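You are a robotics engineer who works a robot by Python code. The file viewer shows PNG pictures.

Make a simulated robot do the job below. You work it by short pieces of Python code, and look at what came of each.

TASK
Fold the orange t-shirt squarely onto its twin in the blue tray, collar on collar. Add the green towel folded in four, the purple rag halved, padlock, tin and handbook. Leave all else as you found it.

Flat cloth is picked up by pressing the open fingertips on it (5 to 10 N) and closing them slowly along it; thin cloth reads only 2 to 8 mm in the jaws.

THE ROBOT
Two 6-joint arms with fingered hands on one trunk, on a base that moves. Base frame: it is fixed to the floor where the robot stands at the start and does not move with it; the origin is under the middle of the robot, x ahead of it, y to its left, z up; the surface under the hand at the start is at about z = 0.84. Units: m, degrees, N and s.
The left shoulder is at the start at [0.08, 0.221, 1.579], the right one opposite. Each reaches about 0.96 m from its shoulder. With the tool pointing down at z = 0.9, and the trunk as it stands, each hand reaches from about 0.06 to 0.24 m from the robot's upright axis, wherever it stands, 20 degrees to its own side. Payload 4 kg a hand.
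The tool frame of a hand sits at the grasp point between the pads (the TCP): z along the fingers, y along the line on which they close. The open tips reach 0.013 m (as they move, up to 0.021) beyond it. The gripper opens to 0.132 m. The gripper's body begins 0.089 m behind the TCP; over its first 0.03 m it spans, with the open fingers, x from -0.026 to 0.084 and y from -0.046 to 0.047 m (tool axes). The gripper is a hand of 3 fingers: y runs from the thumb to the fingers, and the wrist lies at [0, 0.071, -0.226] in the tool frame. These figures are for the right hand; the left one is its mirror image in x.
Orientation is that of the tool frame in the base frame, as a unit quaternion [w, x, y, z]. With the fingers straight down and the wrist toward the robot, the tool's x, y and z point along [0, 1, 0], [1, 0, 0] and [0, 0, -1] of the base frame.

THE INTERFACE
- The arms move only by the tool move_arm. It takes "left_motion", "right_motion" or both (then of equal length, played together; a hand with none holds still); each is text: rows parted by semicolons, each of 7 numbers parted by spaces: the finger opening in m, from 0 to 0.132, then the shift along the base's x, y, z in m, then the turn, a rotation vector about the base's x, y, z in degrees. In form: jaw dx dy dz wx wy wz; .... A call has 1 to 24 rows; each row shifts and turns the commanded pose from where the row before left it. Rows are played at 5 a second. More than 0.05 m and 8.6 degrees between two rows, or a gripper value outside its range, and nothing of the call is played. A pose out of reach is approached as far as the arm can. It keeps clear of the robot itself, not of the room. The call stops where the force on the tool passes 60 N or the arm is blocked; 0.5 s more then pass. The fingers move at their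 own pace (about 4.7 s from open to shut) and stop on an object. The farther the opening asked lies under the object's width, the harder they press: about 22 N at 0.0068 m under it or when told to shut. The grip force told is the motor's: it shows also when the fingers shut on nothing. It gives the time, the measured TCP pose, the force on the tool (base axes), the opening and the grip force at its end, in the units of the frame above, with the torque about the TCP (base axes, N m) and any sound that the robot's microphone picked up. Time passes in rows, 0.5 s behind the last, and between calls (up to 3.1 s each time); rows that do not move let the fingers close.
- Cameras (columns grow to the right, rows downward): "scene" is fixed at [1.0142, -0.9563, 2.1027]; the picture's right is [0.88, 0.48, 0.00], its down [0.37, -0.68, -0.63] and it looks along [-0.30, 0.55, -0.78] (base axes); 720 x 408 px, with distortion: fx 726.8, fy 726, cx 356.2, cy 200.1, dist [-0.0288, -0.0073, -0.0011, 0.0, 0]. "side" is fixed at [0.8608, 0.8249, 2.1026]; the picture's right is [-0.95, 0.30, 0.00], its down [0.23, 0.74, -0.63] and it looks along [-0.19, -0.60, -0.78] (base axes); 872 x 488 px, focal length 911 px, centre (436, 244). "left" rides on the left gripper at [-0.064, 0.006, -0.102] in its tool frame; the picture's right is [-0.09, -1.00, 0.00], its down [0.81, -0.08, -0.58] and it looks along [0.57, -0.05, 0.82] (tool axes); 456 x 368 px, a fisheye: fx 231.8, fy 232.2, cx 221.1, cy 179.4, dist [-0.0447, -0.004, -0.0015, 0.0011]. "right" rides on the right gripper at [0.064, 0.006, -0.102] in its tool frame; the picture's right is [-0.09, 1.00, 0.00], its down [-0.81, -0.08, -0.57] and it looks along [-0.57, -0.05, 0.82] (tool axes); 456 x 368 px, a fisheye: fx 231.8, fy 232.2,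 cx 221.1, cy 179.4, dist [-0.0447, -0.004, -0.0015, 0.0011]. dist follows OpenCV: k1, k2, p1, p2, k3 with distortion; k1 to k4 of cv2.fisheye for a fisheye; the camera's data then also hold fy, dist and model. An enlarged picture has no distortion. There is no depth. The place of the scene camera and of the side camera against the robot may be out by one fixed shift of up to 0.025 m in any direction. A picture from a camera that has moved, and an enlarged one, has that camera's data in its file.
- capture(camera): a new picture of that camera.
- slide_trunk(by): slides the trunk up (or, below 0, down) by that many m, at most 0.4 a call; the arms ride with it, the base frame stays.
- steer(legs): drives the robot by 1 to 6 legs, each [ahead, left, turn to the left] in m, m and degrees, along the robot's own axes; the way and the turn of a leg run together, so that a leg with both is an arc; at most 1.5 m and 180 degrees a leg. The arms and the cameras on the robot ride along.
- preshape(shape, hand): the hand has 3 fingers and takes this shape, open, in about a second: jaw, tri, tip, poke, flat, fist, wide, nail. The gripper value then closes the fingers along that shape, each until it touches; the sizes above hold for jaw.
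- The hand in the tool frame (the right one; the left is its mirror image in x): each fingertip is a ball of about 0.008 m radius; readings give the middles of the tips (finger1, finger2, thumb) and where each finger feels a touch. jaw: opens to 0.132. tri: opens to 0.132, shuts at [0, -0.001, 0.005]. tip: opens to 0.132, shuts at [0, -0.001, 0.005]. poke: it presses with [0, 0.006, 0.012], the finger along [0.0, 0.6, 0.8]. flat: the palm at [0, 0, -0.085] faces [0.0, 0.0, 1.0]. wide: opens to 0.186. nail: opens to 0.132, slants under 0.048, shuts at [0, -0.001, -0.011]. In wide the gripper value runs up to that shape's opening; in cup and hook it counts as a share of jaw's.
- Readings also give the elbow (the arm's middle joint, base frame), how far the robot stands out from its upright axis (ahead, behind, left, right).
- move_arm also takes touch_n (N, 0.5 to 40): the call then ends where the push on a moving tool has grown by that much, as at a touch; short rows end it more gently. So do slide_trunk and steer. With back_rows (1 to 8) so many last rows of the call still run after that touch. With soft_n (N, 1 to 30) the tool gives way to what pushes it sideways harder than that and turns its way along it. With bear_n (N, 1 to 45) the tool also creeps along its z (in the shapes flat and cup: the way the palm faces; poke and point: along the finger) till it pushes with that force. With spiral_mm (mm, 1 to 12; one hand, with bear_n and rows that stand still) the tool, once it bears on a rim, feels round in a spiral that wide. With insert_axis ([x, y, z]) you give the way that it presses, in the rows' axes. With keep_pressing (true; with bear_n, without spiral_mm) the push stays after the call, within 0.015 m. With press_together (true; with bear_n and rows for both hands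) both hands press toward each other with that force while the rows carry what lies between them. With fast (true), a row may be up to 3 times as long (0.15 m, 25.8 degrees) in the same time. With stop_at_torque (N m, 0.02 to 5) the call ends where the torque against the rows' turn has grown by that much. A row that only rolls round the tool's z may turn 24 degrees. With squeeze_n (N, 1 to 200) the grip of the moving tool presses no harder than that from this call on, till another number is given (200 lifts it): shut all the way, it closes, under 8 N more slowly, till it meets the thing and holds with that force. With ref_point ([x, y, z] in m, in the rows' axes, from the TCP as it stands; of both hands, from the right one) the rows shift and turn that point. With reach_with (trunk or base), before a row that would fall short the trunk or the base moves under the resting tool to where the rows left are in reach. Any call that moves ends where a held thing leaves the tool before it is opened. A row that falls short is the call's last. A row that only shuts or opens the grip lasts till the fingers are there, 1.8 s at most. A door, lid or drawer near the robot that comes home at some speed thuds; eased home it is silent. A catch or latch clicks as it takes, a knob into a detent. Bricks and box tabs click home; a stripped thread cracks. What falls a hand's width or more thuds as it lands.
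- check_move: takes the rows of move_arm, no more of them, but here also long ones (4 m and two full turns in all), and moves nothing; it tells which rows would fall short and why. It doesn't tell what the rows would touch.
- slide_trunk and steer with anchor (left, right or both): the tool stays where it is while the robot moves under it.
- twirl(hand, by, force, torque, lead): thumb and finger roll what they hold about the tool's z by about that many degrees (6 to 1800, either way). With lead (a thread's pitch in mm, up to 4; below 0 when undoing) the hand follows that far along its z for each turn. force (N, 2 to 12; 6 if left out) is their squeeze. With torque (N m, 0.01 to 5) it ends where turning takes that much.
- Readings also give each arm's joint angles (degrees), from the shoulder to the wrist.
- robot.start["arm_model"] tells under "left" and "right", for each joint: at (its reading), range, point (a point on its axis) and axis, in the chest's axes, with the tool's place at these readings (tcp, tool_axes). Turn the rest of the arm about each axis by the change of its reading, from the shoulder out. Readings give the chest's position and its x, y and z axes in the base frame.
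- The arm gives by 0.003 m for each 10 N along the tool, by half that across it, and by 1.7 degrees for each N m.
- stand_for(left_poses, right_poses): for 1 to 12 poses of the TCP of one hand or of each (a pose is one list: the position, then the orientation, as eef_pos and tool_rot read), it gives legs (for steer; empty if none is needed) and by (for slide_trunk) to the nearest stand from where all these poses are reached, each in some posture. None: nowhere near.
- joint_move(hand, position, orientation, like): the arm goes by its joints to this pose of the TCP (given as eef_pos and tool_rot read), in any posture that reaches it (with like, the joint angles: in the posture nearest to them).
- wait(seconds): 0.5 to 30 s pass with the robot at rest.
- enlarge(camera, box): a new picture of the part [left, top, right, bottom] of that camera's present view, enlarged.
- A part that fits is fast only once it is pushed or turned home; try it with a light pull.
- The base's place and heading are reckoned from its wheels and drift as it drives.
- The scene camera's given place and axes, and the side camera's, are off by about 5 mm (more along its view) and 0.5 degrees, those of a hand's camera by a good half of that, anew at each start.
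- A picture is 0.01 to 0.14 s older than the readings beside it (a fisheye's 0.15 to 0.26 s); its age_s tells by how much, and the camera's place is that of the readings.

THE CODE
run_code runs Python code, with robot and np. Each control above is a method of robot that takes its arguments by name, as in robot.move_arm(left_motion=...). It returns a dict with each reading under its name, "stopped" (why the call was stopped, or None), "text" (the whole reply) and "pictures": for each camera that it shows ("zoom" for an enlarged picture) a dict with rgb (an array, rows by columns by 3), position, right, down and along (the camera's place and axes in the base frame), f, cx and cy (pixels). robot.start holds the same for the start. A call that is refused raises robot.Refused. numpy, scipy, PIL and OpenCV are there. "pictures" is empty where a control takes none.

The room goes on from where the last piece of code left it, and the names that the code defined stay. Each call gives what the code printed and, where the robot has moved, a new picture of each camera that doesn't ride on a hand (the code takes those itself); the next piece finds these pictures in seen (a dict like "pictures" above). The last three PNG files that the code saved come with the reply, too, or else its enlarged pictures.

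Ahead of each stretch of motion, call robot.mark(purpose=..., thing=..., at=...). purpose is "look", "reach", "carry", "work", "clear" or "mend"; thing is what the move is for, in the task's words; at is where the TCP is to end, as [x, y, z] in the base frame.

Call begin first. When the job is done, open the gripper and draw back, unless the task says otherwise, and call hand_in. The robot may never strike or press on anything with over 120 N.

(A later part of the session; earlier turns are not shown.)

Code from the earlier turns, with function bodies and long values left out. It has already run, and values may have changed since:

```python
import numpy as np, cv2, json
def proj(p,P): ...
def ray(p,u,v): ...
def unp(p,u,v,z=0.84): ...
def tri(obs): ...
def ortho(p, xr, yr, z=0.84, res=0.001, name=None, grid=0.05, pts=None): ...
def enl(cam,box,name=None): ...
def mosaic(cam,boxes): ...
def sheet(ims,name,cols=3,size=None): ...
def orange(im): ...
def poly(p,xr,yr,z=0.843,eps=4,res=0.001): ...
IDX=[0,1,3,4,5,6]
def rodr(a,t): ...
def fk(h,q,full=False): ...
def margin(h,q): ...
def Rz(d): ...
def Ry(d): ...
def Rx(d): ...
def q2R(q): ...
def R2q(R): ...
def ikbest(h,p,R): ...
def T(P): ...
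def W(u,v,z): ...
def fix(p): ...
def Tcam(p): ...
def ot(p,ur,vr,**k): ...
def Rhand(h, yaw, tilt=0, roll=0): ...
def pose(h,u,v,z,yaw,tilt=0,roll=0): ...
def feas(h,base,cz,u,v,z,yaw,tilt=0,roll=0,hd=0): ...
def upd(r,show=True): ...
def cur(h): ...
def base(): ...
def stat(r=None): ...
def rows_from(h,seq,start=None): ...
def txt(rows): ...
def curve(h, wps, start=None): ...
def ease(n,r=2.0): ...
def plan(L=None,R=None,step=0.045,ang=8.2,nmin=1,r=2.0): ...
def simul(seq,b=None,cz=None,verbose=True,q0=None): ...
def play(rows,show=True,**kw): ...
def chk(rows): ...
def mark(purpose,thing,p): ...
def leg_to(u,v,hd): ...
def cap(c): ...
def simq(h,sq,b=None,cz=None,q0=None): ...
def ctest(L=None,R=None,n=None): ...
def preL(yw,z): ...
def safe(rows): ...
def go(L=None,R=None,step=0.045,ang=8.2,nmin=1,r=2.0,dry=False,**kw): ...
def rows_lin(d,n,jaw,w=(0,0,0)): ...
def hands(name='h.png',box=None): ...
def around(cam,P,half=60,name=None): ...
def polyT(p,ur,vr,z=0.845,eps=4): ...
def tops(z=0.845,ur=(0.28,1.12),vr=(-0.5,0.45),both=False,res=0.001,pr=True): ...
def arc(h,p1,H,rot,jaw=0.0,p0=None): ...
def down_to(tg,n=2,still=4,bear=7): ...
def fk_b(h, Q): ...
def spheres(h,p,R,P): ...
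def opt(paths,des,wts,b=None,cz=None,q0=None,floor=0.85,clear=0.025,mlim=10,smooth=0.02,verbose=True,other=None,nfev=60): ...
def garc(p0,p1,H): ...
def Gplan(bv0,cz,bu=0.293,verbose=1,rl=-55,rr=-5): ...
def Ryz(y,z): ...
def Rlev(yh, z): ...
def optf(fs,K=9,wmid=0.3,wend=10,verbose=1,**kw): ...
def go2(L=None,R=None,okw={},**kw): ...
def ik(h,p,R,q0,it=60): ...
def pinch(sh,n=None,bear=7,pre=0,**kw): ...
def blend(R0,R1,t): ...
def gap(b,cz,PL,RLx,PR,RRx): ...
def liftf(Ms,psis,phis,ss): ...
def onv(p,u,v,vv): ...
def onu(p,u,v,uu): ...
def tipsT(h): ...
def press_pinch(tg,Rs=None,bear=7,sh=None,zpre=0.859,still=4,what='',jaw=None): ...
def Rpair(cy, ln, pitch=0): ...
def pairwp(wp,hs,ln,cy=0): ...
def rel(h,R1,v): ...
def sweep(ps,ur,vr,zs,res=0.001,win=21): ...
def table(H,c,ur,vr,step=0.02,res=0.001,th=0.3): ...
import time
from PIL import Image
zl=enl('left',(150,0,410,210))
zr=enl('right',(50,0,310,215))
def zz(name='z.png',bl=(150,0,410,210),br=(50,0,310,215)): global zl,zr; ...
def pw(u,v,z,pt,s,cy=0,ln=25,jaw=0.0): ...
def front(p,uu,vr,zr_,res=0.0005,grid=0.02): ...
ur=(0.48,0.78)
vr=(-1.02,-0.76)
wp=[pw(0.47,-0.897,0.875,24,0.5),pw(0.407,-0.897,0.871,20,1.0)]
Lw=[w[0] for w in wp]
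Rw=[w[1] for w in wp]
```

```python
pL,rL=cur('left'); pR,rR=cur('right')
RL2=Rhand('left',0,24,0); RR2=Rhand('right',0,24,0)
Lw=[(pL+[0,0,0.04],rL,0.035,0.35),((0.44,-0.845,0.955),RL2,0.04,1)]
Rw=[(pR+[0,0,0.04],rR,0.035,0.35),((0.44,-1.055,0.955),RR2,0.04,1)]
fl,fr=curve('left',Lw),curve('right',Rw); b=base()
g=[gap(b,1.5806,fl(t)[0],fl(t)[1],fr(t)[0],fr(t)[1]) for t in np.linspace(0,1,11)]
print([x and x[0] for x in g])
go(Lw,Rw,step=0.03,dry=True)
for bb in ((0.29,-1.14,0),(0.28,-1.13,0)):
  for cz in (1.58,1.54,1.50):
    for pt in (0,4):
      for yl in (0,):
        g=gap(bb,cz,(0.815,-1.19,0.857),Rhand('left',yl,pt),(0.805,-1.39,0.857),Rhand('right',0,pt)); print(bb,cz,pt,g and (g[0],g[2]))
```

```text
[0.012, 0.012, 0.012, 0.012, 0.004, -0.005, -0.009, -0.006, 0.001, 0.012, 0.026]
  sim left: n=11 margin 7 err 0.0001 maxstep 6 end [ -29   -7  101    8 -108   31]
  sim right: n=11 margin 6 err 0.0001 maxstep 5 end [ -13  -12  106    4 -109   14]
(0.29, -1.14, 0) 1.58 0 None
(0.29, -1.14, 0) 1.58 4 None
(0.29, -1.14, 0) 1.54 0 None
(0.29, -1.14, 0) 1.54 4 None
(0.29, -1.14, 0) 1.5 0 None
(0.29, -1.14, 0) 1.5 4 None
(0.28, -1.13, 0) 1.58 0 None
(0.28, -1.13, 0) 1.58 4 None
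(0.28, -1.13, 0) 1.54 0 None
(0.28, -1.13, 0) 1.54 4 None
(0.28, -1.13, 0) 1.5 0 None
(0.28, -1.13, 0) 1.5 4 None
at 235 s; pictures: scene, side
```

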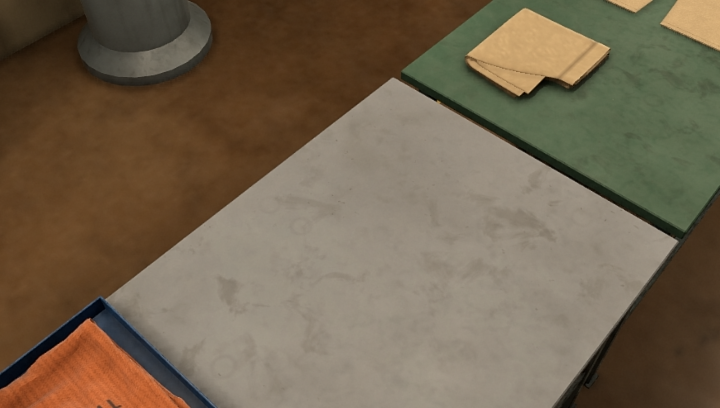

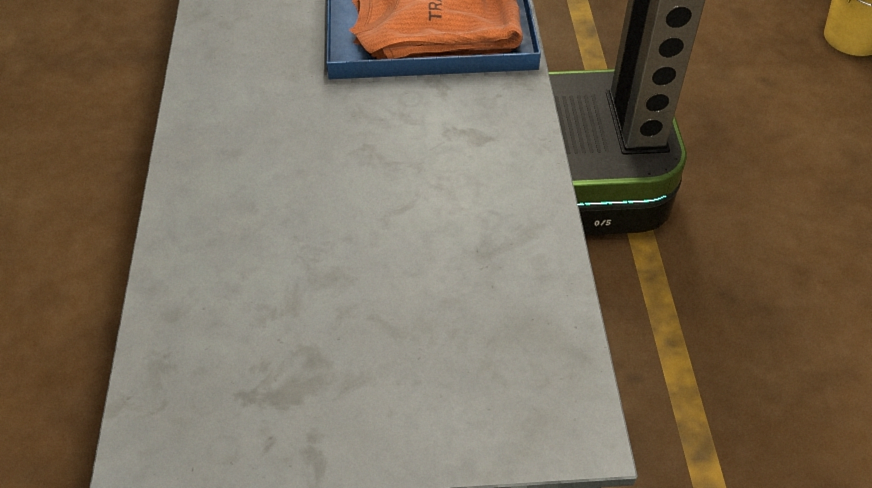

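```python
def fe(h,bb,cz,P,R):
    Rb=Rz(-bb[2]); pc=Rb@(np.asarray(P,float)-np.array([bb[0],bb[1],cz])); q=ikbest(h,pc,Rb@R)
    return None if q is None else (round(margin(h,q)),np.round(q[IDX]).astype(int).tolist())
t0=time.time()
for bb in ((0.29,-1.14,0),(0.29,-1.12,-10),(0.29,-1.11,-18)):
  for cz in (1.54,1.50,1.46):
    for pt in (0,5):
        print(bb,cz,pt,fe('left',bb,cz,(0.82,-1.19,0.857),Rhand('left',0,pt)),fe('right',bb,cz,(0.81,-1.39,0.857),Rhand('right',0,pt)))
print(time.time()-t0)
```

```text
(0.29, -1.14, 0) 1.54 0 None (3, [3, 27, 46, -2, -112, -3])
(0.29, -1.14, 0) 1.54 5 None (4, [3, 22, 55, -2, -111, -4])
(0.29, -1.14, 0) 1.5 0 None None
(0.29, -1.14, 0) 1.5 5 (11, [-28, 38, 35, 16, -104, 28]) None
(0.29, -1.14, 0) 1.46 0 (2, [-27, 39, 38, 19, -113, 29]) None
(0.29, -1.14, 0) 1.46 5 (2, [-28, 34, 49, 17, -113, 31]) None
(0.29, -1.12, -10) 1.54 0 None (11, [-6, 44, 13, -3, -97, -4])
(0.29, -1.12, -10) 1.54 5 (16, [-20, 34, 35, 17, -99, 28]) (10, [-6, 31, 38, -2, -105, -4])
(0.29, -1.12, -10) 1.5 0 (6, [-19, 34, 40, 20, -109, 30]) None
(0.29, -1.12, -10) 1.5 5 (6, [-20, 29, 50, 18, -109, 32]) None
(0.29, -1.12, -10) 1.46 0 None None
(0.29, -1.12, -10) 1.46 5 None None
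(0.29, -1.11, -18) 1.54 0 (11, [-12, 31, 38, 19, -104, 29]) None
(0.29, -1.11, -18) 1.54 5 (11, [-13, 26, 48, 18, -104, 31]) None
(0.29, -1.11, -18) 1.5 0 (1, [-12, 27, 52, 21, -114, 33]) None
(0.29, -1.11, -18) 1.5 5 (3, [-13, 23, 59, 19, -112, 34]) (6, [-13, 36, 37, -3, -109, -5])
(0.29, -1.11, -18) 1.46 0 None None
(0.29, -1.11, -18) 1.46 5 None None
1.5017967224121094
at 235 s; pictures: none, as the robot has not moved
```

```python
def scan(h,bb,P,czs=(1.58,1.5,1.42,1.35),yaws=(0,45,90,135,170,180,-45,-90,-135,-180),tilt=0):
    for cz in czs:
        o=[]
        for y in yaws:
            r=fe(h,bb,cz,P,Rhand(h,y,tilt)); 
            if r: o.append(f'{y}:{r[0]}{r[1][:3]}')
        print('  ',h[0],cz,' '.join(o))
bb=(0.29,-1.115,-12)
for nm,P,hs_ in (('padlock',(0.92,-0.915,0.857),('left',)),('tin',(0.865,-1.118,0.857),('left','right')),('book',(1.01,-1.14,0.857),('left','right')),('pl1',(0.555,-0.99,0.86),('left','right')),('pl2',(0.555,-1.045,0.86),('left','right')),('pl3',(0.42,-1.02,0.86),('left','right'))):
    print(nm)
    for h in hs_: scan(h,bb,P)
```

```text
padlock
   l 1.58 90:23[20, 34, 25] 135:49[18, 19, 51] 170:12[14, 14, 57] -90:22[4, 34, 24] -135:49[6, 19, 51]
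   l 1.5 0:7[12, 42, 25] 45:10[17, 35, 39] 90:27[20, 23, 58] 135:52[18, 13, 72] 170:8[14, 10, 77] -45:10[7, 35, 39] -90:26[4, 23, 58] -135:52[6, 13, 72]
   l 1.42 90:15[20, 21, 75] 135:41[18, 13, 87] 170:5[13, 9, 91] -90:15[4, 21, 75] -135:41[6, 13, 87]
   l 1.35 90:7[20, 22, 85] 135:31[18, 14, 96] 170:3[13, 11, 101] -90:7[4, 22, 85] -135:31[6, 14, 96]
tin
   l 1.58 90:45[-4, 21, 47] 135:32[-9, 13, 59] 170:20[-14, 12, 60] 180:37[-16, 13, 59] -135:43[-20, 22, 45] -180:37[-16, 13, 59]
   l 1.5 0:4[-9, 35, 38] 45:16[-5, 26, 54] 90:39[-4, 15, 69] 135:23[-9, 9, 79] 170:14[-14, 8, 79] 180:28[-16, 9, 78] -45:4[-15, 36, 37] -90:14[-19, 27, 53] -135:37[-20, 16, 69] -180:28[-16, 9, 78]
   l 1.42 45:4[-5, 23, 71] 90:28[-4, 14, 84] 135:18[-9, 8, 93] 170:10[-14, 8, 93] 180:22[-16, 8, 92] -90:2[-19, 24, 70] -135:27[-20, 15, 83] -180:22[-16, 8, 92]
   l 1.35 90:20[-4, 16, 94] 135:15[-9, 10, 102] 170:8[-14, 10, 103] 180:19[-16, 10, 102] -135:18[-20, 17, 93] -180:19[-16, 10, 102]
   r 1.58 
   r 1.5 90:33[-28, 37, 35] 135:28[-32, 26, 54] 170:13[-36, 25, 55] 180:29[-38, 26, 54] -135:33[-41, 37, 35] -180:29[-38, 26, 54]
   r 1.42 45:16[-29, 46, 33] 90:35[-28, 31, 59] 135:22[-32, 23, 71] 170:9[-36, 23, 72] 180:22[-38, 23, 71] -90:16[-41, 46, 33] -135:35[-41, 31, 59] -180:22[-38, 23, 71]
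   r 1.35 45:4[-29, 42, 52] 90:26[-28, 31, 70] 135:18[-32, 24, 82] 170:7[-36, 24, 83] 180:18[-38, 24, 82] -90:4[-41, 42, 52] -135:26[-41, 31, 70] -180:18[-38, 24, 82]
book
   l 1.58 
   l 1.5 135:27[-6, 40, 29] 170:13[-10, 38, 33] 180:28[-11, 39, 30] -180:28[-11, 39, 30]
   l 1.42 90:33[-3, 45, 35] 135:26[-6, 33, 56] 170:7[-10, 32, 58] 180:21[-11, 33, 56] -135:36[-15, 43, 38] -180:21[-11, 33, 56]
   l 1.35 90:31[-3, 41, 53] 135:22[-6, 33, 68] 170:5[-10, 32, 70] 180:17[-11, 32, 68] -90:10[-14, 62, 12] -135:33[-15, 40, 55] -180:17[-11, 32, 68]
   r 1.58 
   r 1.5 
   r 1.42 
   r 1.35 135:27[-26, 54, 29] 170:2[-29, 50, 36] 180:17[-30, 51, 34] -180:17[-30, 51, 34]
pl1
   l 1.58 0:3[-7, -20, 94] 45:16[4, -24, 97] 90:35[10, -31, 101] 135:28[-3, -38, 103] 170:28[-28, -38, 103] 180:29[-34, -37, 103] -45:1[-21, -19, 94] -90:12[-33, -23, 96] -135:35[-41, -30, 100] -180:29[-34, -37, 103]
   l 1.5 45:6[4, -28, 113] 90:30[10, -36, 117] 135:23[-3, -43, 120] 170:23[-28, -43, 120] 180:24[-34, -42, 119] -90:1[-33, -26, 112] -135:26[-41, -34, 116] -180:24[-34, -42, 119]
   l 1.42 90:16[10, -38, 131] 135:13[-3, -46, 134] 170:13[-28, -46, 134] 180:13[-34, -44, 134] -135:16[-41, -35, 130] -180:13[-34, -44, 134]
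   l 1.35 90:4[10, -37, 143] 135:1[-3, -46, 146] 170:1[-28, -46, 146] 180:1[-34, -45, 146] -135:5[-41, -34, 142] -180:1[-34, -45, 146]
   r 1.58 0:18[-61, 20, 49] 45:39[-59, 10, 64] 90:45[-62, 2, 74] 135:14[-71, 0, 76] 170:31[-76, 3, 72] 180:30[-77, 5, 70] -45:10[-67, 27, 39] -90:12[-73, 24, 43] -135:27[-77, 15, 57] -180:30[-77, 5, 70]
   r 1.5 0:4[-61, 15, 71] 45:27[-59, 6, 82] 90:39[-62, -1, 91] 135:10[-71, -3, 93] 170:31[-76, 0, 89] 180:30[-77, 2, 87] -135:14[-77, 11, 77] -180:30[-77, 2, 87]
   r 1.42 45:17[-59, 6, 96] 90:33[-62, -1, 104] 135:7[-71, -3, 106] 170:31[-76, 0, 103] 180:30[-77, 2, 101] -135:4[-77, 10, 91] -180:30[-77, 2, 101]
   r 1.35 45:8[-59, 8, 105] 90:28[-62, 1, 114] 135:5[-71, -1, 116] 170:26[-76, 3, 112] 180:21[-77, 4, 110] -180:21[-77, 4, 110]
pl2
   l 1.58 0:5[-19, -16, 91] 45:24[-11, -22, 96] 90:36[-11, -30, 100] 135:1[-29, -34, 102] 170:34[-46, -32, 101] 180:35[-49, -31, 101] -90:7[-42, -17, 92] -135:27[-50, -23, 96] -180:35[-49, -31, 101]
   l 1.5 45:14[-11, -26, 112] 90:31[-11, -34, 116] 170:30[-46, -36, 117] 180:30[-48, -35, 117] -135:17[-50, -27, 112] -180:30[-48, -35, 117]
   l 1.42 45:3[-11, -26, 126] 90:16[-11, -36, 131] 170:15[-46, -38, 132] 180:16[-48, -37, 131] -135:7[-50, -27, 126] -180:16[-48, -37, 131]
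   l 1.35 90:5[-11, -34, 142] 170:4[-45, -38, 143] 180:5[-48, -36, 142] -180:5[-48, -36, 142]
   r 1.58 0:13[-56, 12, 61] 45:34[-53, 3, 72] 90:51[-56, -5, 81] 135:6[-65, -7, 84] 170:35[-72, -4, 80] 180:34[-73, -3, 79] -45:4[-63, 16, 55] -90:8[-70, 14, 59] -135:26[-74, 6, 69] -180:34[-73, -3, 79]
   r 1.5 45:23[-53, 0, 89] 90:45[-56, -8, 97] 135:3[-65, -10, 100] 170:35[-72, -7, 97] 180:34[-73, -6, 95] -135:15[-74, 3, 86] -180:34[-73, -6, 95]
   r 1.42 45:13[-53, 0, 103] 90:36[-56, -8, 111] 135:1[-65, -10, 113] 170:35[-72, -7, 110] 180:32[-73, -5, 109] -135:4[-74, 3, 100] -180:32[-73, -5, 109]
   r 1.35 45:4[-53, 2, 112] 90:27[-56, -5, 120] 170:27[-72, -5, 120] 180:22[-73, -3, 118] -180:22[-73, -3, 118]
pl3
   l 1.58 0:20[-41, -33, 102] 45:26[-31, -40, 104] 90:21[-63, -45, 105] 170:5[69, -61, 103] 180:4[72, -62, 102] -45:7[-57, -28, 99] -90:3[-75, -27, 99] -135:9[-93, -29, 100] -180:4[72, -62, 102]
   l 1.5 0:10[-41, -37, 118] 45:21[-31, -45, 120] 90:14[-63, -52, 122]
   l 1.42 45:12[-31, -49, 135] 90:9[-62, -57, 137]
   l 1.35 
   r 1.58 0:19[-74, 1, 74] 45:34[-73, -7, 83] 90:26[-80, -13, 89] 135:15[-92, -12, 88] 170:11[-96, -7, 83] 180:10[-97, -5, 81] -45:4[-80, 7, 67] -90:2[-88, 8, 66] -135:13[-94, 3, 72] -180:10[-97, -5, 81]
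   r 1.5 0:8[-74, -2, 91] 45:34[-73, -10, 100] 90:20[-80, -16, 105] 135:16[-91, -15, 104] 170:11[-96, -10, 100] 180:10[-97, -8, 98] -135:2[-94, 0, 90] -180:10[-97, -8, 98]
   r 1.42 45:25[-73, -10, 113] 90:15[-80, -16, 118] 135:16[-91, -15, 118] 170:11[-96, -10, 113] 180:10[-97, -8, 111] -180:10[-97, -8, 111]
   r 1.35 45:16[-73, -7, 123] 90:12[-80, -14, 128] 135:16[-91, -13, 128] 170:11[-96, -7, 123] 180:9[-97, -5, 121] -180:9[-97, -5, 121]
at 235 s; pictures: none, as the robot has not moved
```

```python
pL,rL=cur('left'); pR,rR=cur('right'); b=base()
RL2=Rz(12)@Rhand('left',0,10,0); RR2=Rz(12)@Rhand('right',0,10,0)
Lw=[(pL+[0.002,0,0.04],rL,0.035,0.25),((0.47,-0.855,0.945),Rpair(4,18,22)[0],0.04,0.62),((0.579,-0.865,0.95),RL2,0.04,1)]
Rw=[(pR+[0.002,0,0.04],rR,0.035,0.25),((0.48,-1.01,0.945),Rpair(4,18,22)[1],0.04,0.62),((0.611,-1.063,0.95),RR2,0.04,1)]
fl,fr=curve('left',Lw),curve('right',Rw)
g=[gap(b,1.5806,fl(t)[0],fl(t)[1],fr(t)[0],fr(t)[1]) for t in np.linspace(0,1,11)]
print([x and x[0] for x in g])
assert min(x[0] for x in g)>0.005
mark('clear','green towel',(0.579,-0.865,0.95))
go(Lw,Rw,step=0.035)
zz('z.png',(200,20,440,260),(0,0,240,200))
ur=(0.34,0.62); vr=(-1.02,-0.76)
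a=ot(zl,ur,vr,z=0.865,res=0.0004,name='a.png',grid=0.02)
b_=ot(zr,ur,vr,z=0.865,res=0.0004,name='b.png',grid=0.02)
```

```text
[0.012, 0.012, 0.012, 0.01, 0.016, 0.03, 0.042, 0.038, 0.031, None, 0.017]
Traceback (most recent call last):
  File "code122", line 8, in <module>
    assert min(x[0] for x in g)>0.005
           ~~~^^^^^^^^^^^^^^^^^
  File "code122", line 8, in <genexpr>
    assert min(x[0] for x in g)>0.005
               ~^^^
TypeError: 'NoneType' object is not subscriptable
at 235 s; pictures: none, as the robot has not moved
```

```python
RL2=Rz(12)@Rhand('left',0,16,0); RR2=Rz(12)@Rhand('right',0,16,0)
Lw=[(pL+[0.002,0,0.04],rL,0.035,0.25),((0.47,-0.855,0.945),Rpair(4,18,24)[0],0.04,0.62),((0.579,-0.865,0.95),RL2,0.04,1)]
Rw=[(pR+[0.002,0,0.04],rR,0.035,0.25),((0.48,-1.01,0.945),Rpair(4,18,24)[1],0.04,0.62),((0.611,-1.063,0.95),RR2,0.04,1)]
fl,fr=curve('left',Lw),curve('right',Rw)
g=[gap(b,1.5806,fl(t)[0],fl(t)[1],fr(t)[0],fr(t)[1]) for t in np.linspace(0,1,11)]
print([x and x[0] for x in g])
assert all(g) and min(x[0] for x in g)>0.005
mark('clear','green towel',(0.579,-0.865,0.95))
go(Lw,Rw,step=0.035)
zz('z.png',(200,20,440,260),(0,0,240,200))
ur=(0.34,0.62); vr=(-1.02,-0.76)
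a=ot(zl,ur,vr,z=0.865,res=0.0004,name='a.png',grid=0.02)
b_=ot(zr,ur,vr,z=0.865,res=0.0004,name='b.png',grid=0.02)
```

```text
[0.012, 0.012, 0.012, 0.01, 0.016, 0.03, 0.042, 0.038, 0.032, 0.024, 0.017]
  sim left: n=14 margin 7 err 0.0001 maxstep 7 end [ -22   19   68   14 -107   35]
  sim right: n=14 margin 3 err 0.0001 maxstep 7 end [  -7   19   68   -2 -111   -5]
L [ 0.5793 -0.8643  0.9498] y [0.94 0.19 0.27] z [ 0.27  0.06 -0.96] w 0.0375 g 0.1 F [-0.  -1.2 -0.3] q [ -22   18   70   14 -108   35]
R [ 0.6107 -1.0632  0.9494] y [0.94 0.2  0.28] z [ 0.27  0.06 -0.96] w 0.036 g 0.1 F [-0.1 -0.3 -1.2] q [  -7   18   70   -2 -112   -6]
base [ 0.045 -0.902  0.05 ] chest z 1.5806 t 238.9
at 239 s; pictures: scene, side, z.png, a.png, b.png
```

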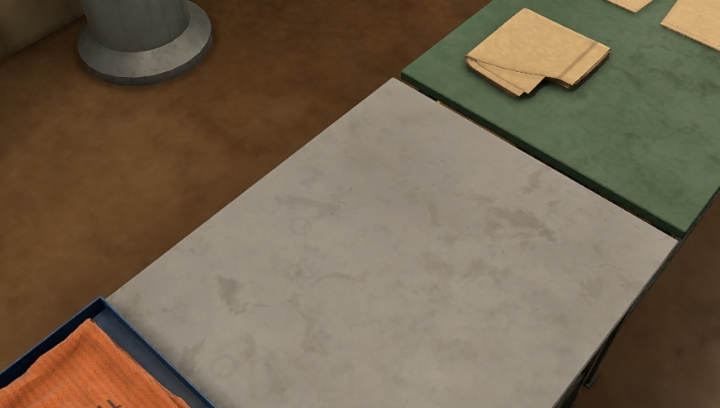

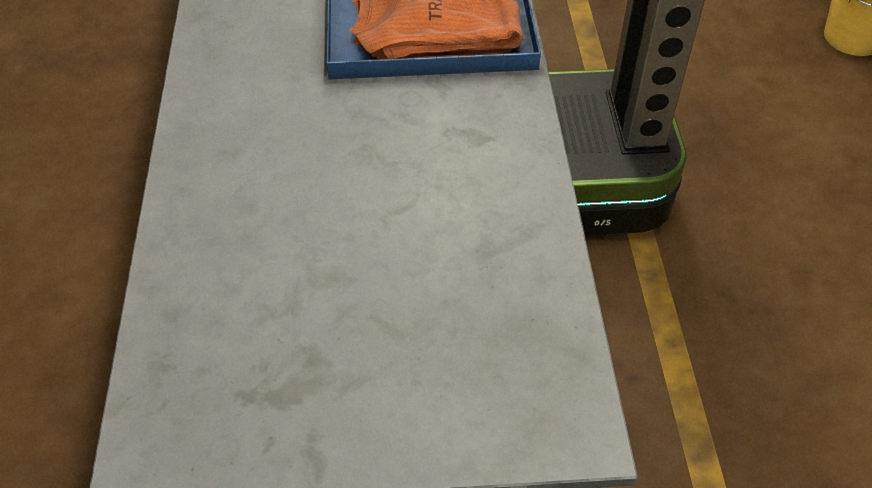

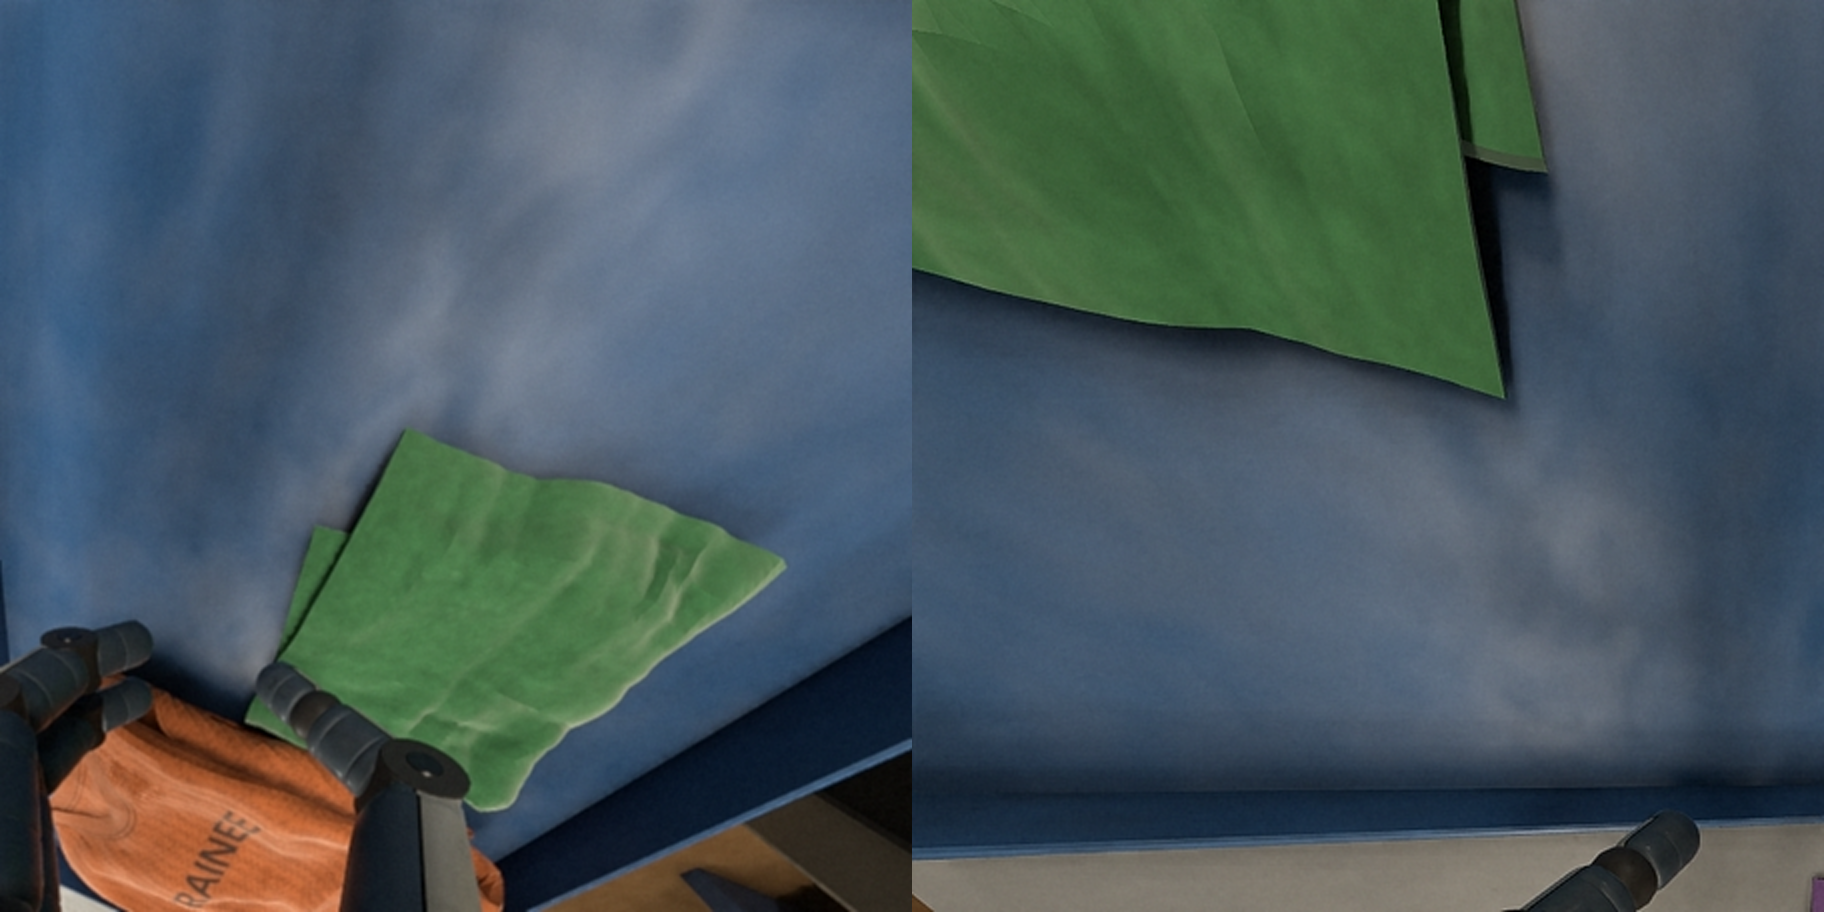

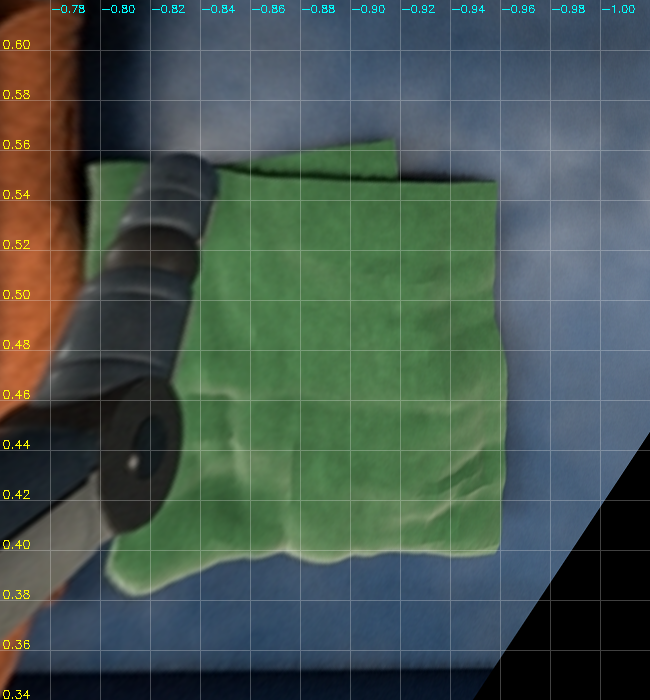

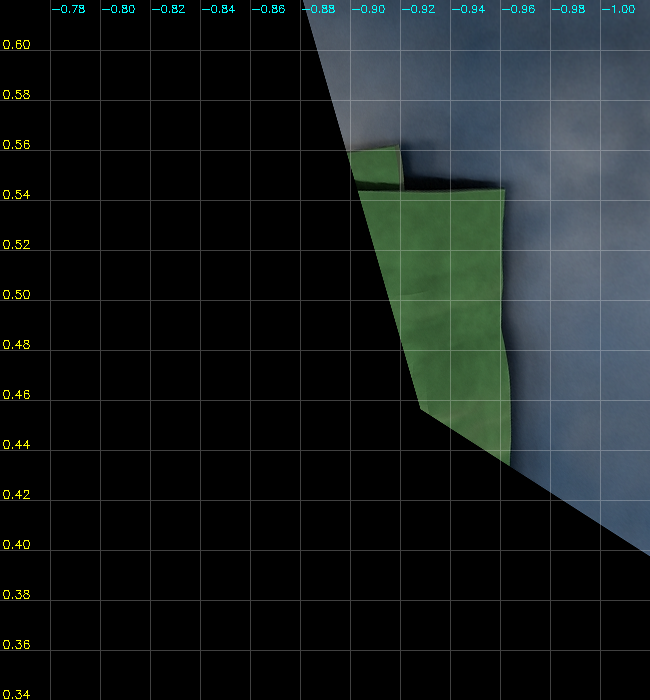

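```python
q=Tcam(cap('right')); print(proj(q,np.array([0.545,-0.95,0.855])), q['position'])
q=Tcam(cap('left')); print(proj(q,np.array([0.55,-0.90,0.855])), q['position'])
a=enl('left',(225,90,335,200)); b_=enl('right',(95,0,205,100))
g=lambda x:(255*(x/255.)**0.55).astype(np.uint8)
sheet([cv2.resize(g(a['rgb']),None,fx=2,fy=2),cv2.resize(g(b_['rgb']),None,fx=2,fy=2)],'z.png',cols=2)
hands()
```

```text
[123.38466357  -8.62417905] [ 0.5762942 -1.0051231  1.0494   ]
[296.84523944  91.86912916] [ 0.57069375 -0.93140387  1.0486    ]
at 239 s; pictures: z.png, h.png
```

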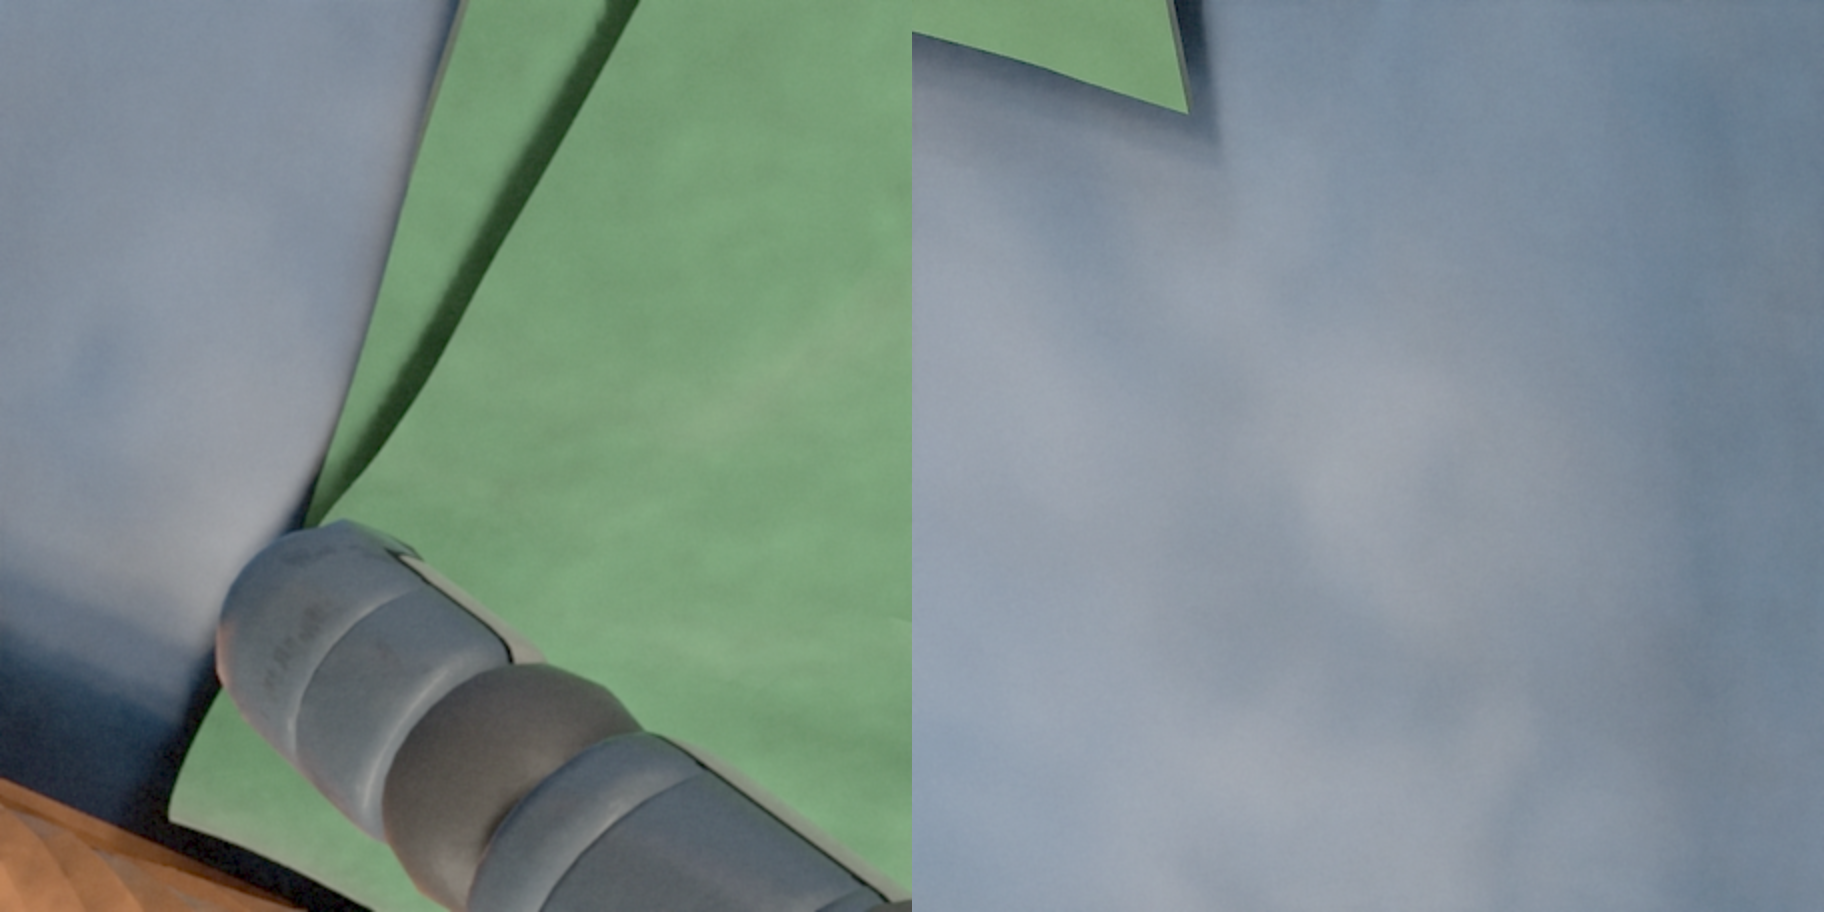

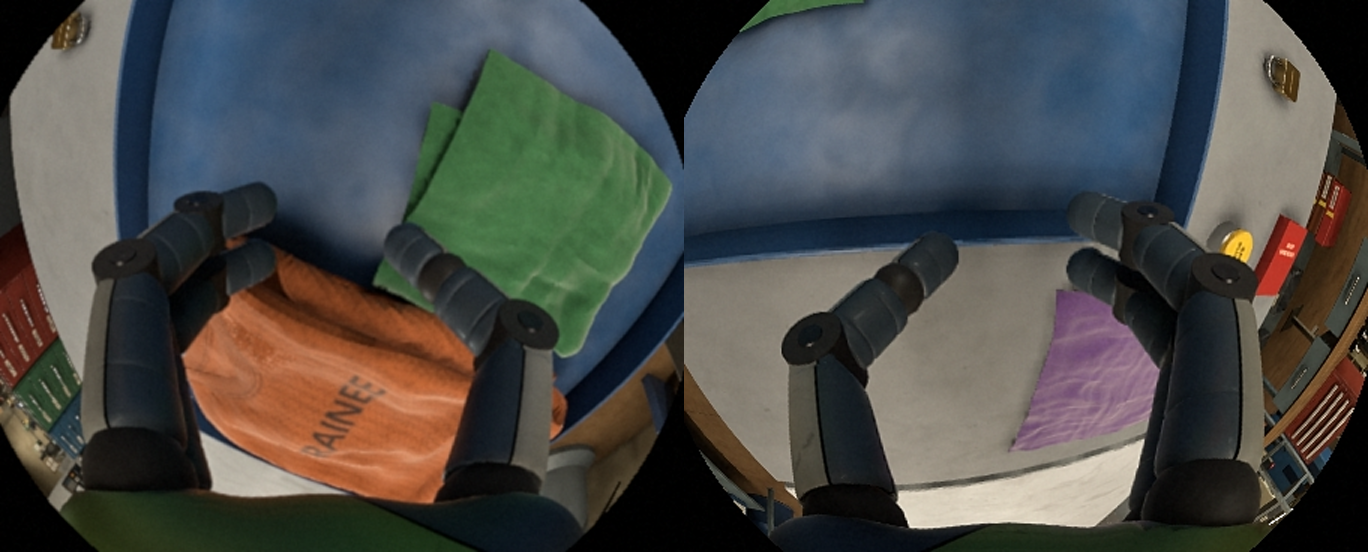

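```python
mark('reach','purple rag',(0.82,-1.19,0.95))
lg=leg_to(0.285,-1.115,-12); print(lg)
upd(robot.steer(legs=[lg]))
pl=cap('left'); pr=cap('right')
hands()
q=Tcam(pl); c=proj(q,np.array([0.50,-0.92,0.86])); print(c)
x0=int(np.clip(c[0]-45,0,456-90)); y0=int(np.clip(c[1]-45,0,368-90))
a=enl('left',(x0,y0,x0+90,y0+90)); Image.fromarray(cv2.resize(g(a['rgb']),None,fx=2,fy=2,interpolation=cv2.INTER_CUBIC)).save('z.png')
```

```text
[0.2616637110146678, -0.1866990204232201, -12.049999999999999]
L [ 0.8095 -1.1882  0.9501] y [ 0.96 -0.01  0.27] z [ 0.27  0.   -0.96] w 0.0375 g 0.2 F [ 0.3 -0.9 -0.8] q [ -22   18   70   14 -108   35]
R [ 0.7988 -1.3892  0.9496] y [0.96 0.   0.28] z [ 0.28  0.   -0.96] w 0.036 g 0.1 F [ 0.1  0.6 -0.8] q [  -7   18   70   -2 -112   -6]
base [  0.275  -1.11  -11.85 ] chest z 1.5806 t 242.0
[381.35191356 305.07806233]
at 242 s; pictures: scene, side, h.png, z.png
```

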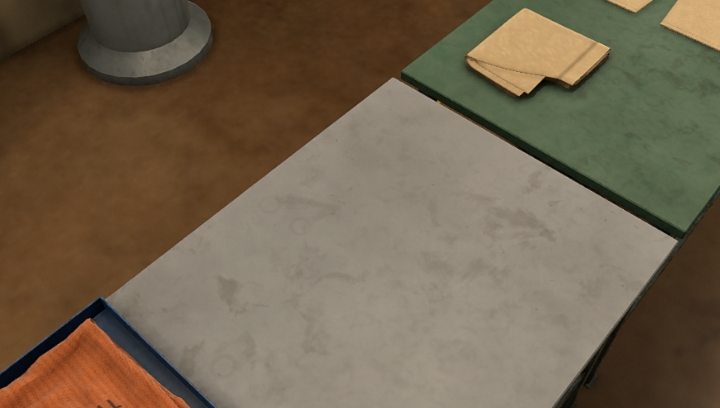

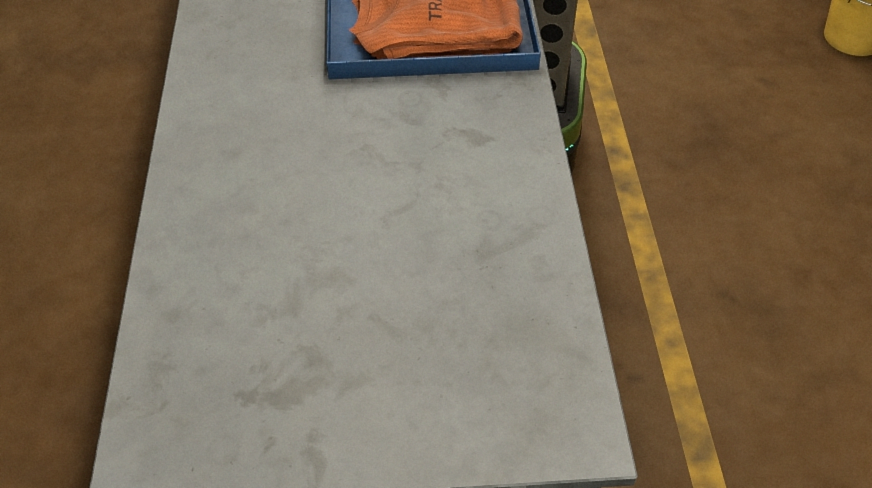

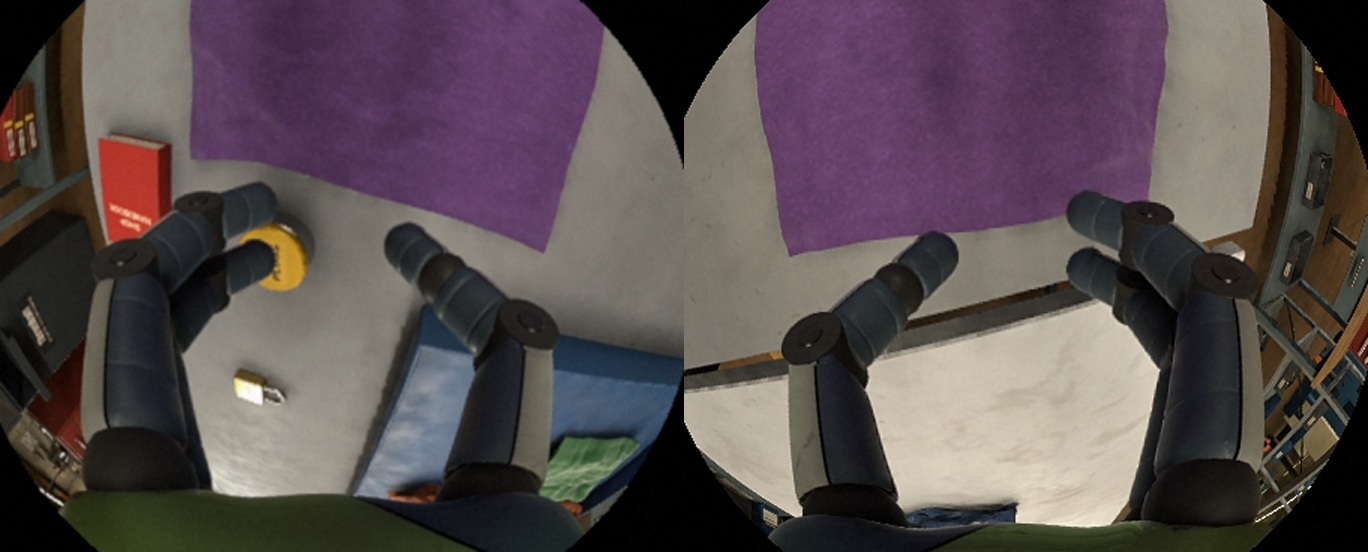

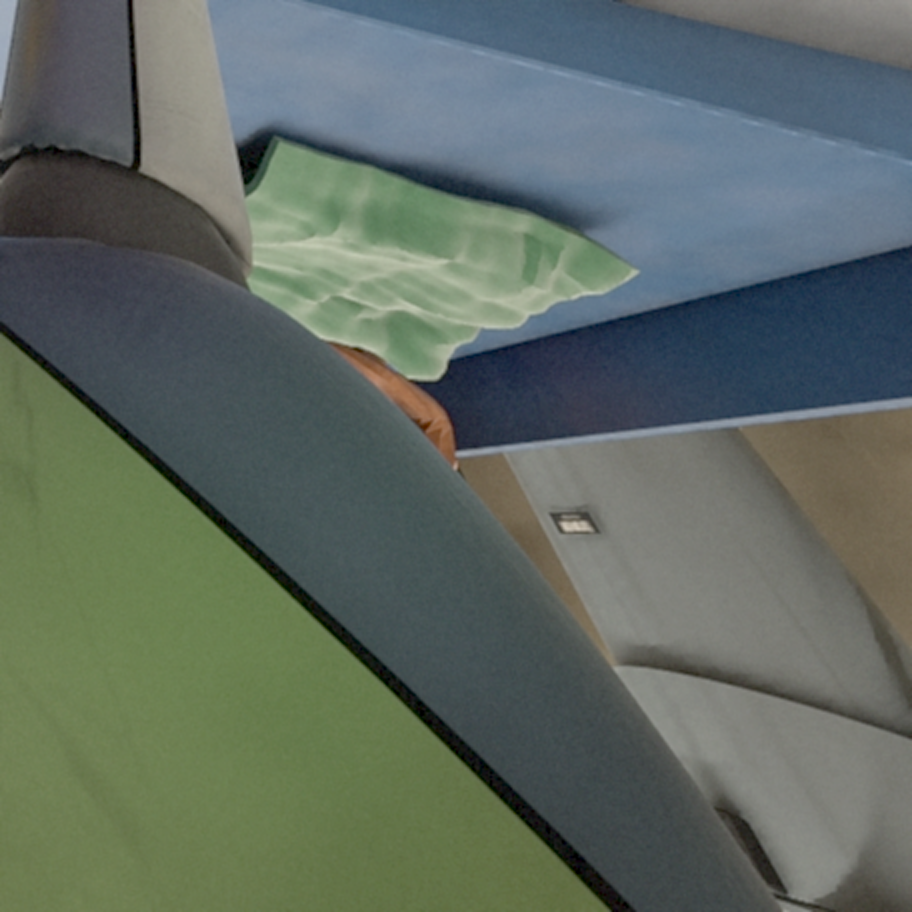

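```python
acc=0
for i in range(4):
    a=enl('left',(362,278,432,318)); acc=acc+a['rgb'].astype(float)
acc/=4; im=(255*np.clip(acc/150,0,1)**0.45).astype(np.uint8)
Image.fromarray(cv2.resize(im[::-1,::-1],None,fx=3,fy=3,interpolation=cv2.INTER_CUBIC)).save('z.png')
ZT=a
a=ot(pl,(0.64,1.08),(-1.47,-0.85),z=0.843,res=0.0007,name='a.png',grid=0.02)
b_=ot(pr,(0.64,1.08),(-1.52,-1.08),z=0.843,res=0.0007,name='b.png',grid=0.02)
```

```text
at 242 s; pictures: z.png, a.png, b.png
```

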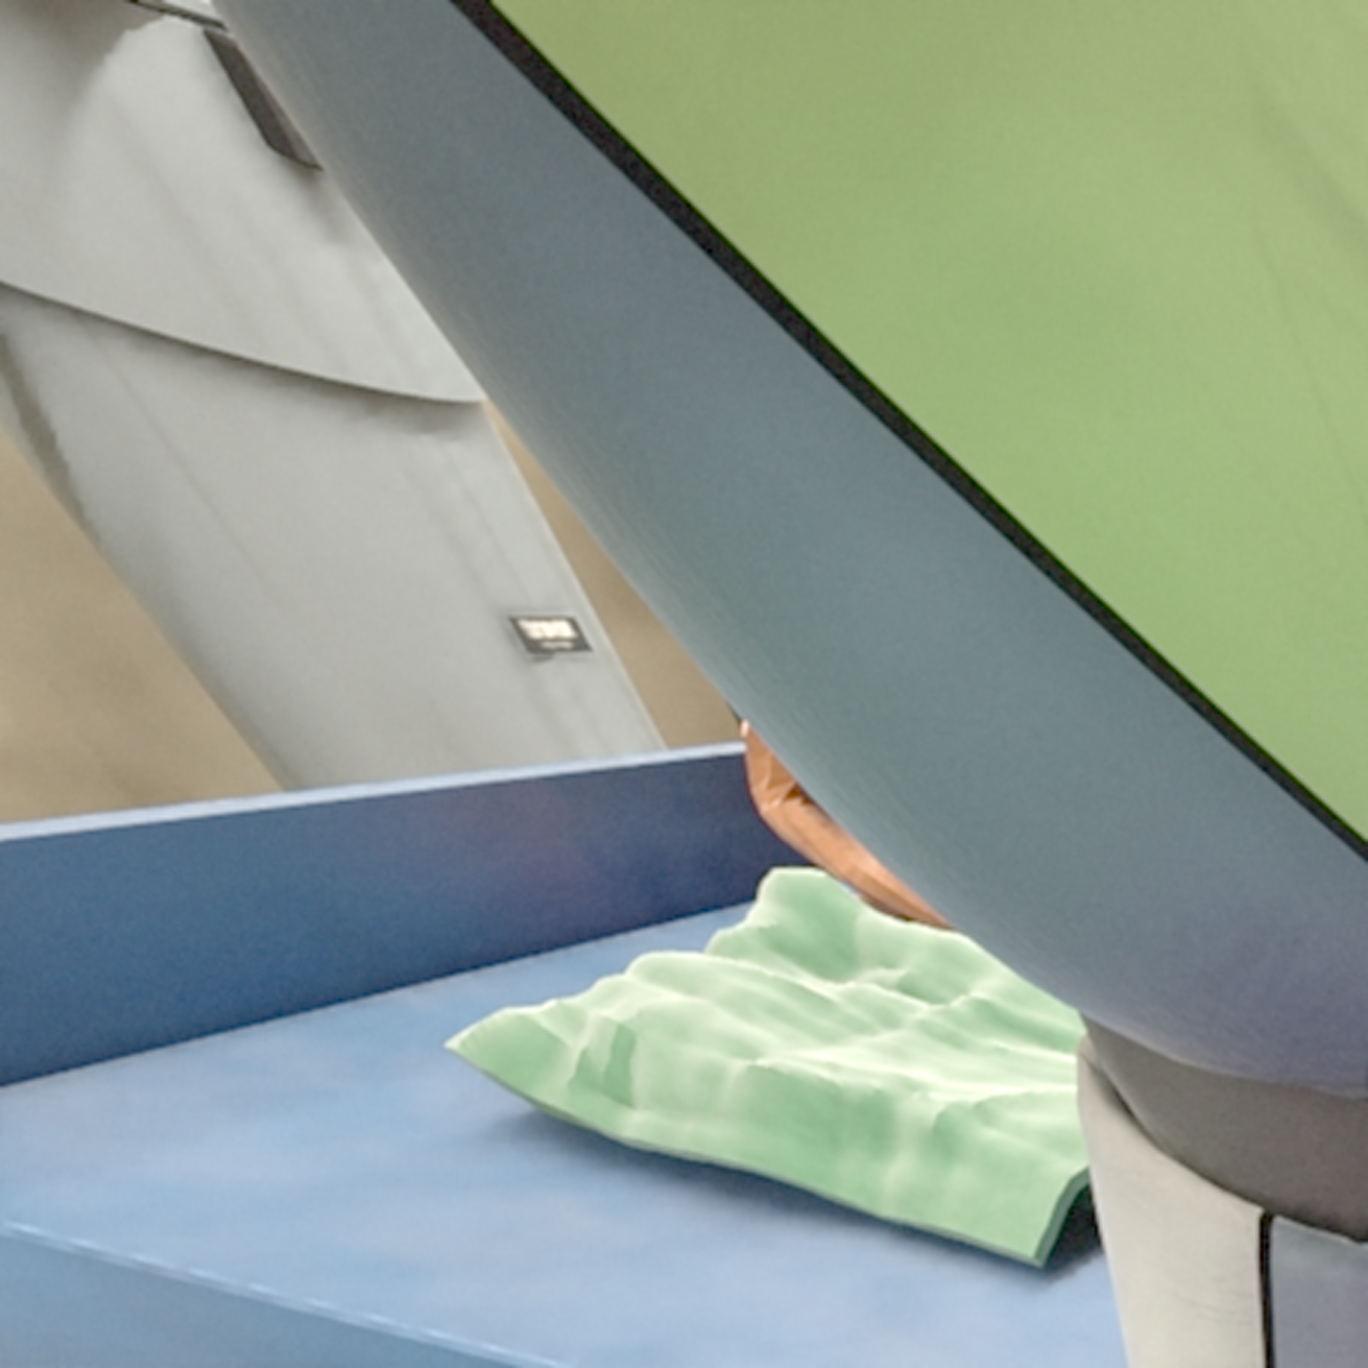

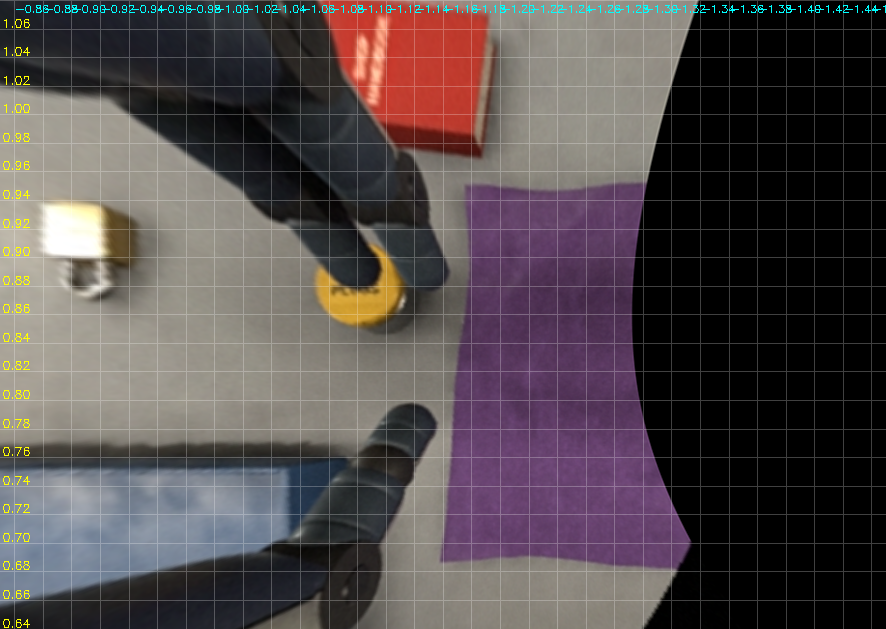

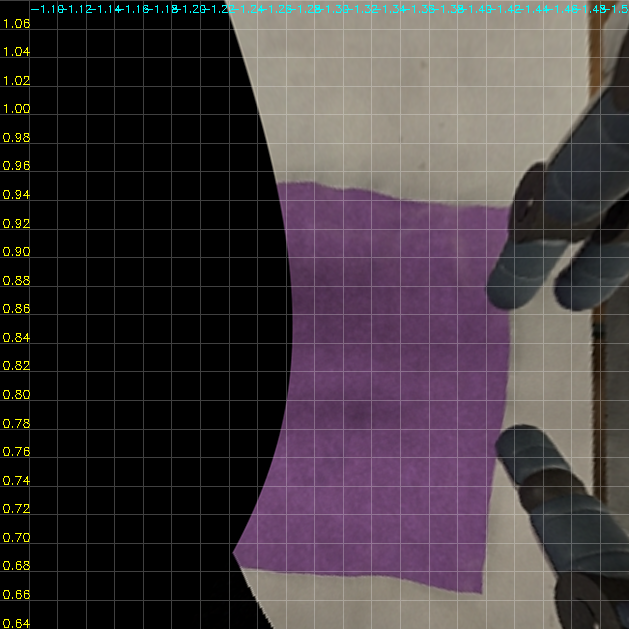

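```python
b=base(); PL=np.array([0.818,-1.179,0.854]); PR=np.array([0.8025,-1.381,0.854])
for cz in (1.54,1.53,1.52,1.51,1.50,1.49):
    for pt in (0,2,4):
        print(cz,pt,fe('left',b,cz,PL,Rz(-3)@Rhand('left',0,pt)),fe('right',b,cz,PR,Rz(-4)@Rhand('right',0,pt)))
a=ot(pl,(0.60,0.96),(-1.20,-0.85),z=0.888,res=0.0005,name='a.png',grid=0.02)
```

```text
1.54 0 None None
1.54 2 None None
1.54 4 (18, [-18, 38, 26, 15, -97, 24]) (18, [-7, 41, 20, 0, -97, 0])
1.53 0 None None
1.53 2 (16, [-18, 39, 25, 16, -99, 24]) (15, [-7, 43, 17, 0, -98, 0])
1.53 4 (14, [-18, 35, 33, 16, -101, 25]) (12, [-7, 37, 29, 0, -103, 0])
1.52 0 (14, [-17, 40, 24, 17, -101, 24]) (10, [-7, 46, 12, 0, -99, 0])
1.52 2 (12, [-18, 36, 32, 16, -103, 25]) (10, [-7, 39, 28, 0, -105, 0])
1.52 4 (11, [-18, 33, 38, 16, -104, 26]) (9, [-7, 35, 35, 0, -106, 0])
1.51 0 (10, [-17, 38, 31, 17, -105, 25]) (9, [-7, 41, 26, 0, -106, 0])
1.51 2 (9, [-18, 35, 37, 17, -106, 26]) (7, [-7, 36, 34, 0, -108, 0])
1.51 4 (8, [-18, 32, 42, 16, -107, 27]) (6, [-7, 33, 39, 0, -109, -1])
1.5 0 (6, [-17, 36, 36, 17, -109, 26]) (4, [-7, 38, 32, 0, -111, 0])
1.5 2 (6, [-18, 33, 41, 17, -109, 27]) (4, [-7, 35, 38, 0, -111, -1])
1.5 4 (6, [-18, 31, 45, 16, -109, 28]) (3, [-7, 32, 43, 0, -112, -1])
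1.49 0 (4, [-17, 34, 41, 18, -111, 27]) (1, [-7, 36, 37, 0, -114, -1])
1.49 2 (4, [-18, 32, 45, 17, -111, 28]) (1, [-7, 34, 42, 0, -114, -1])
1.49 4 (4, [-18, 30, 49, 16, -111, 28]) (1, [-7, 31, 47, 0, -114, -1])
at 242 s; pictures: a.png
```

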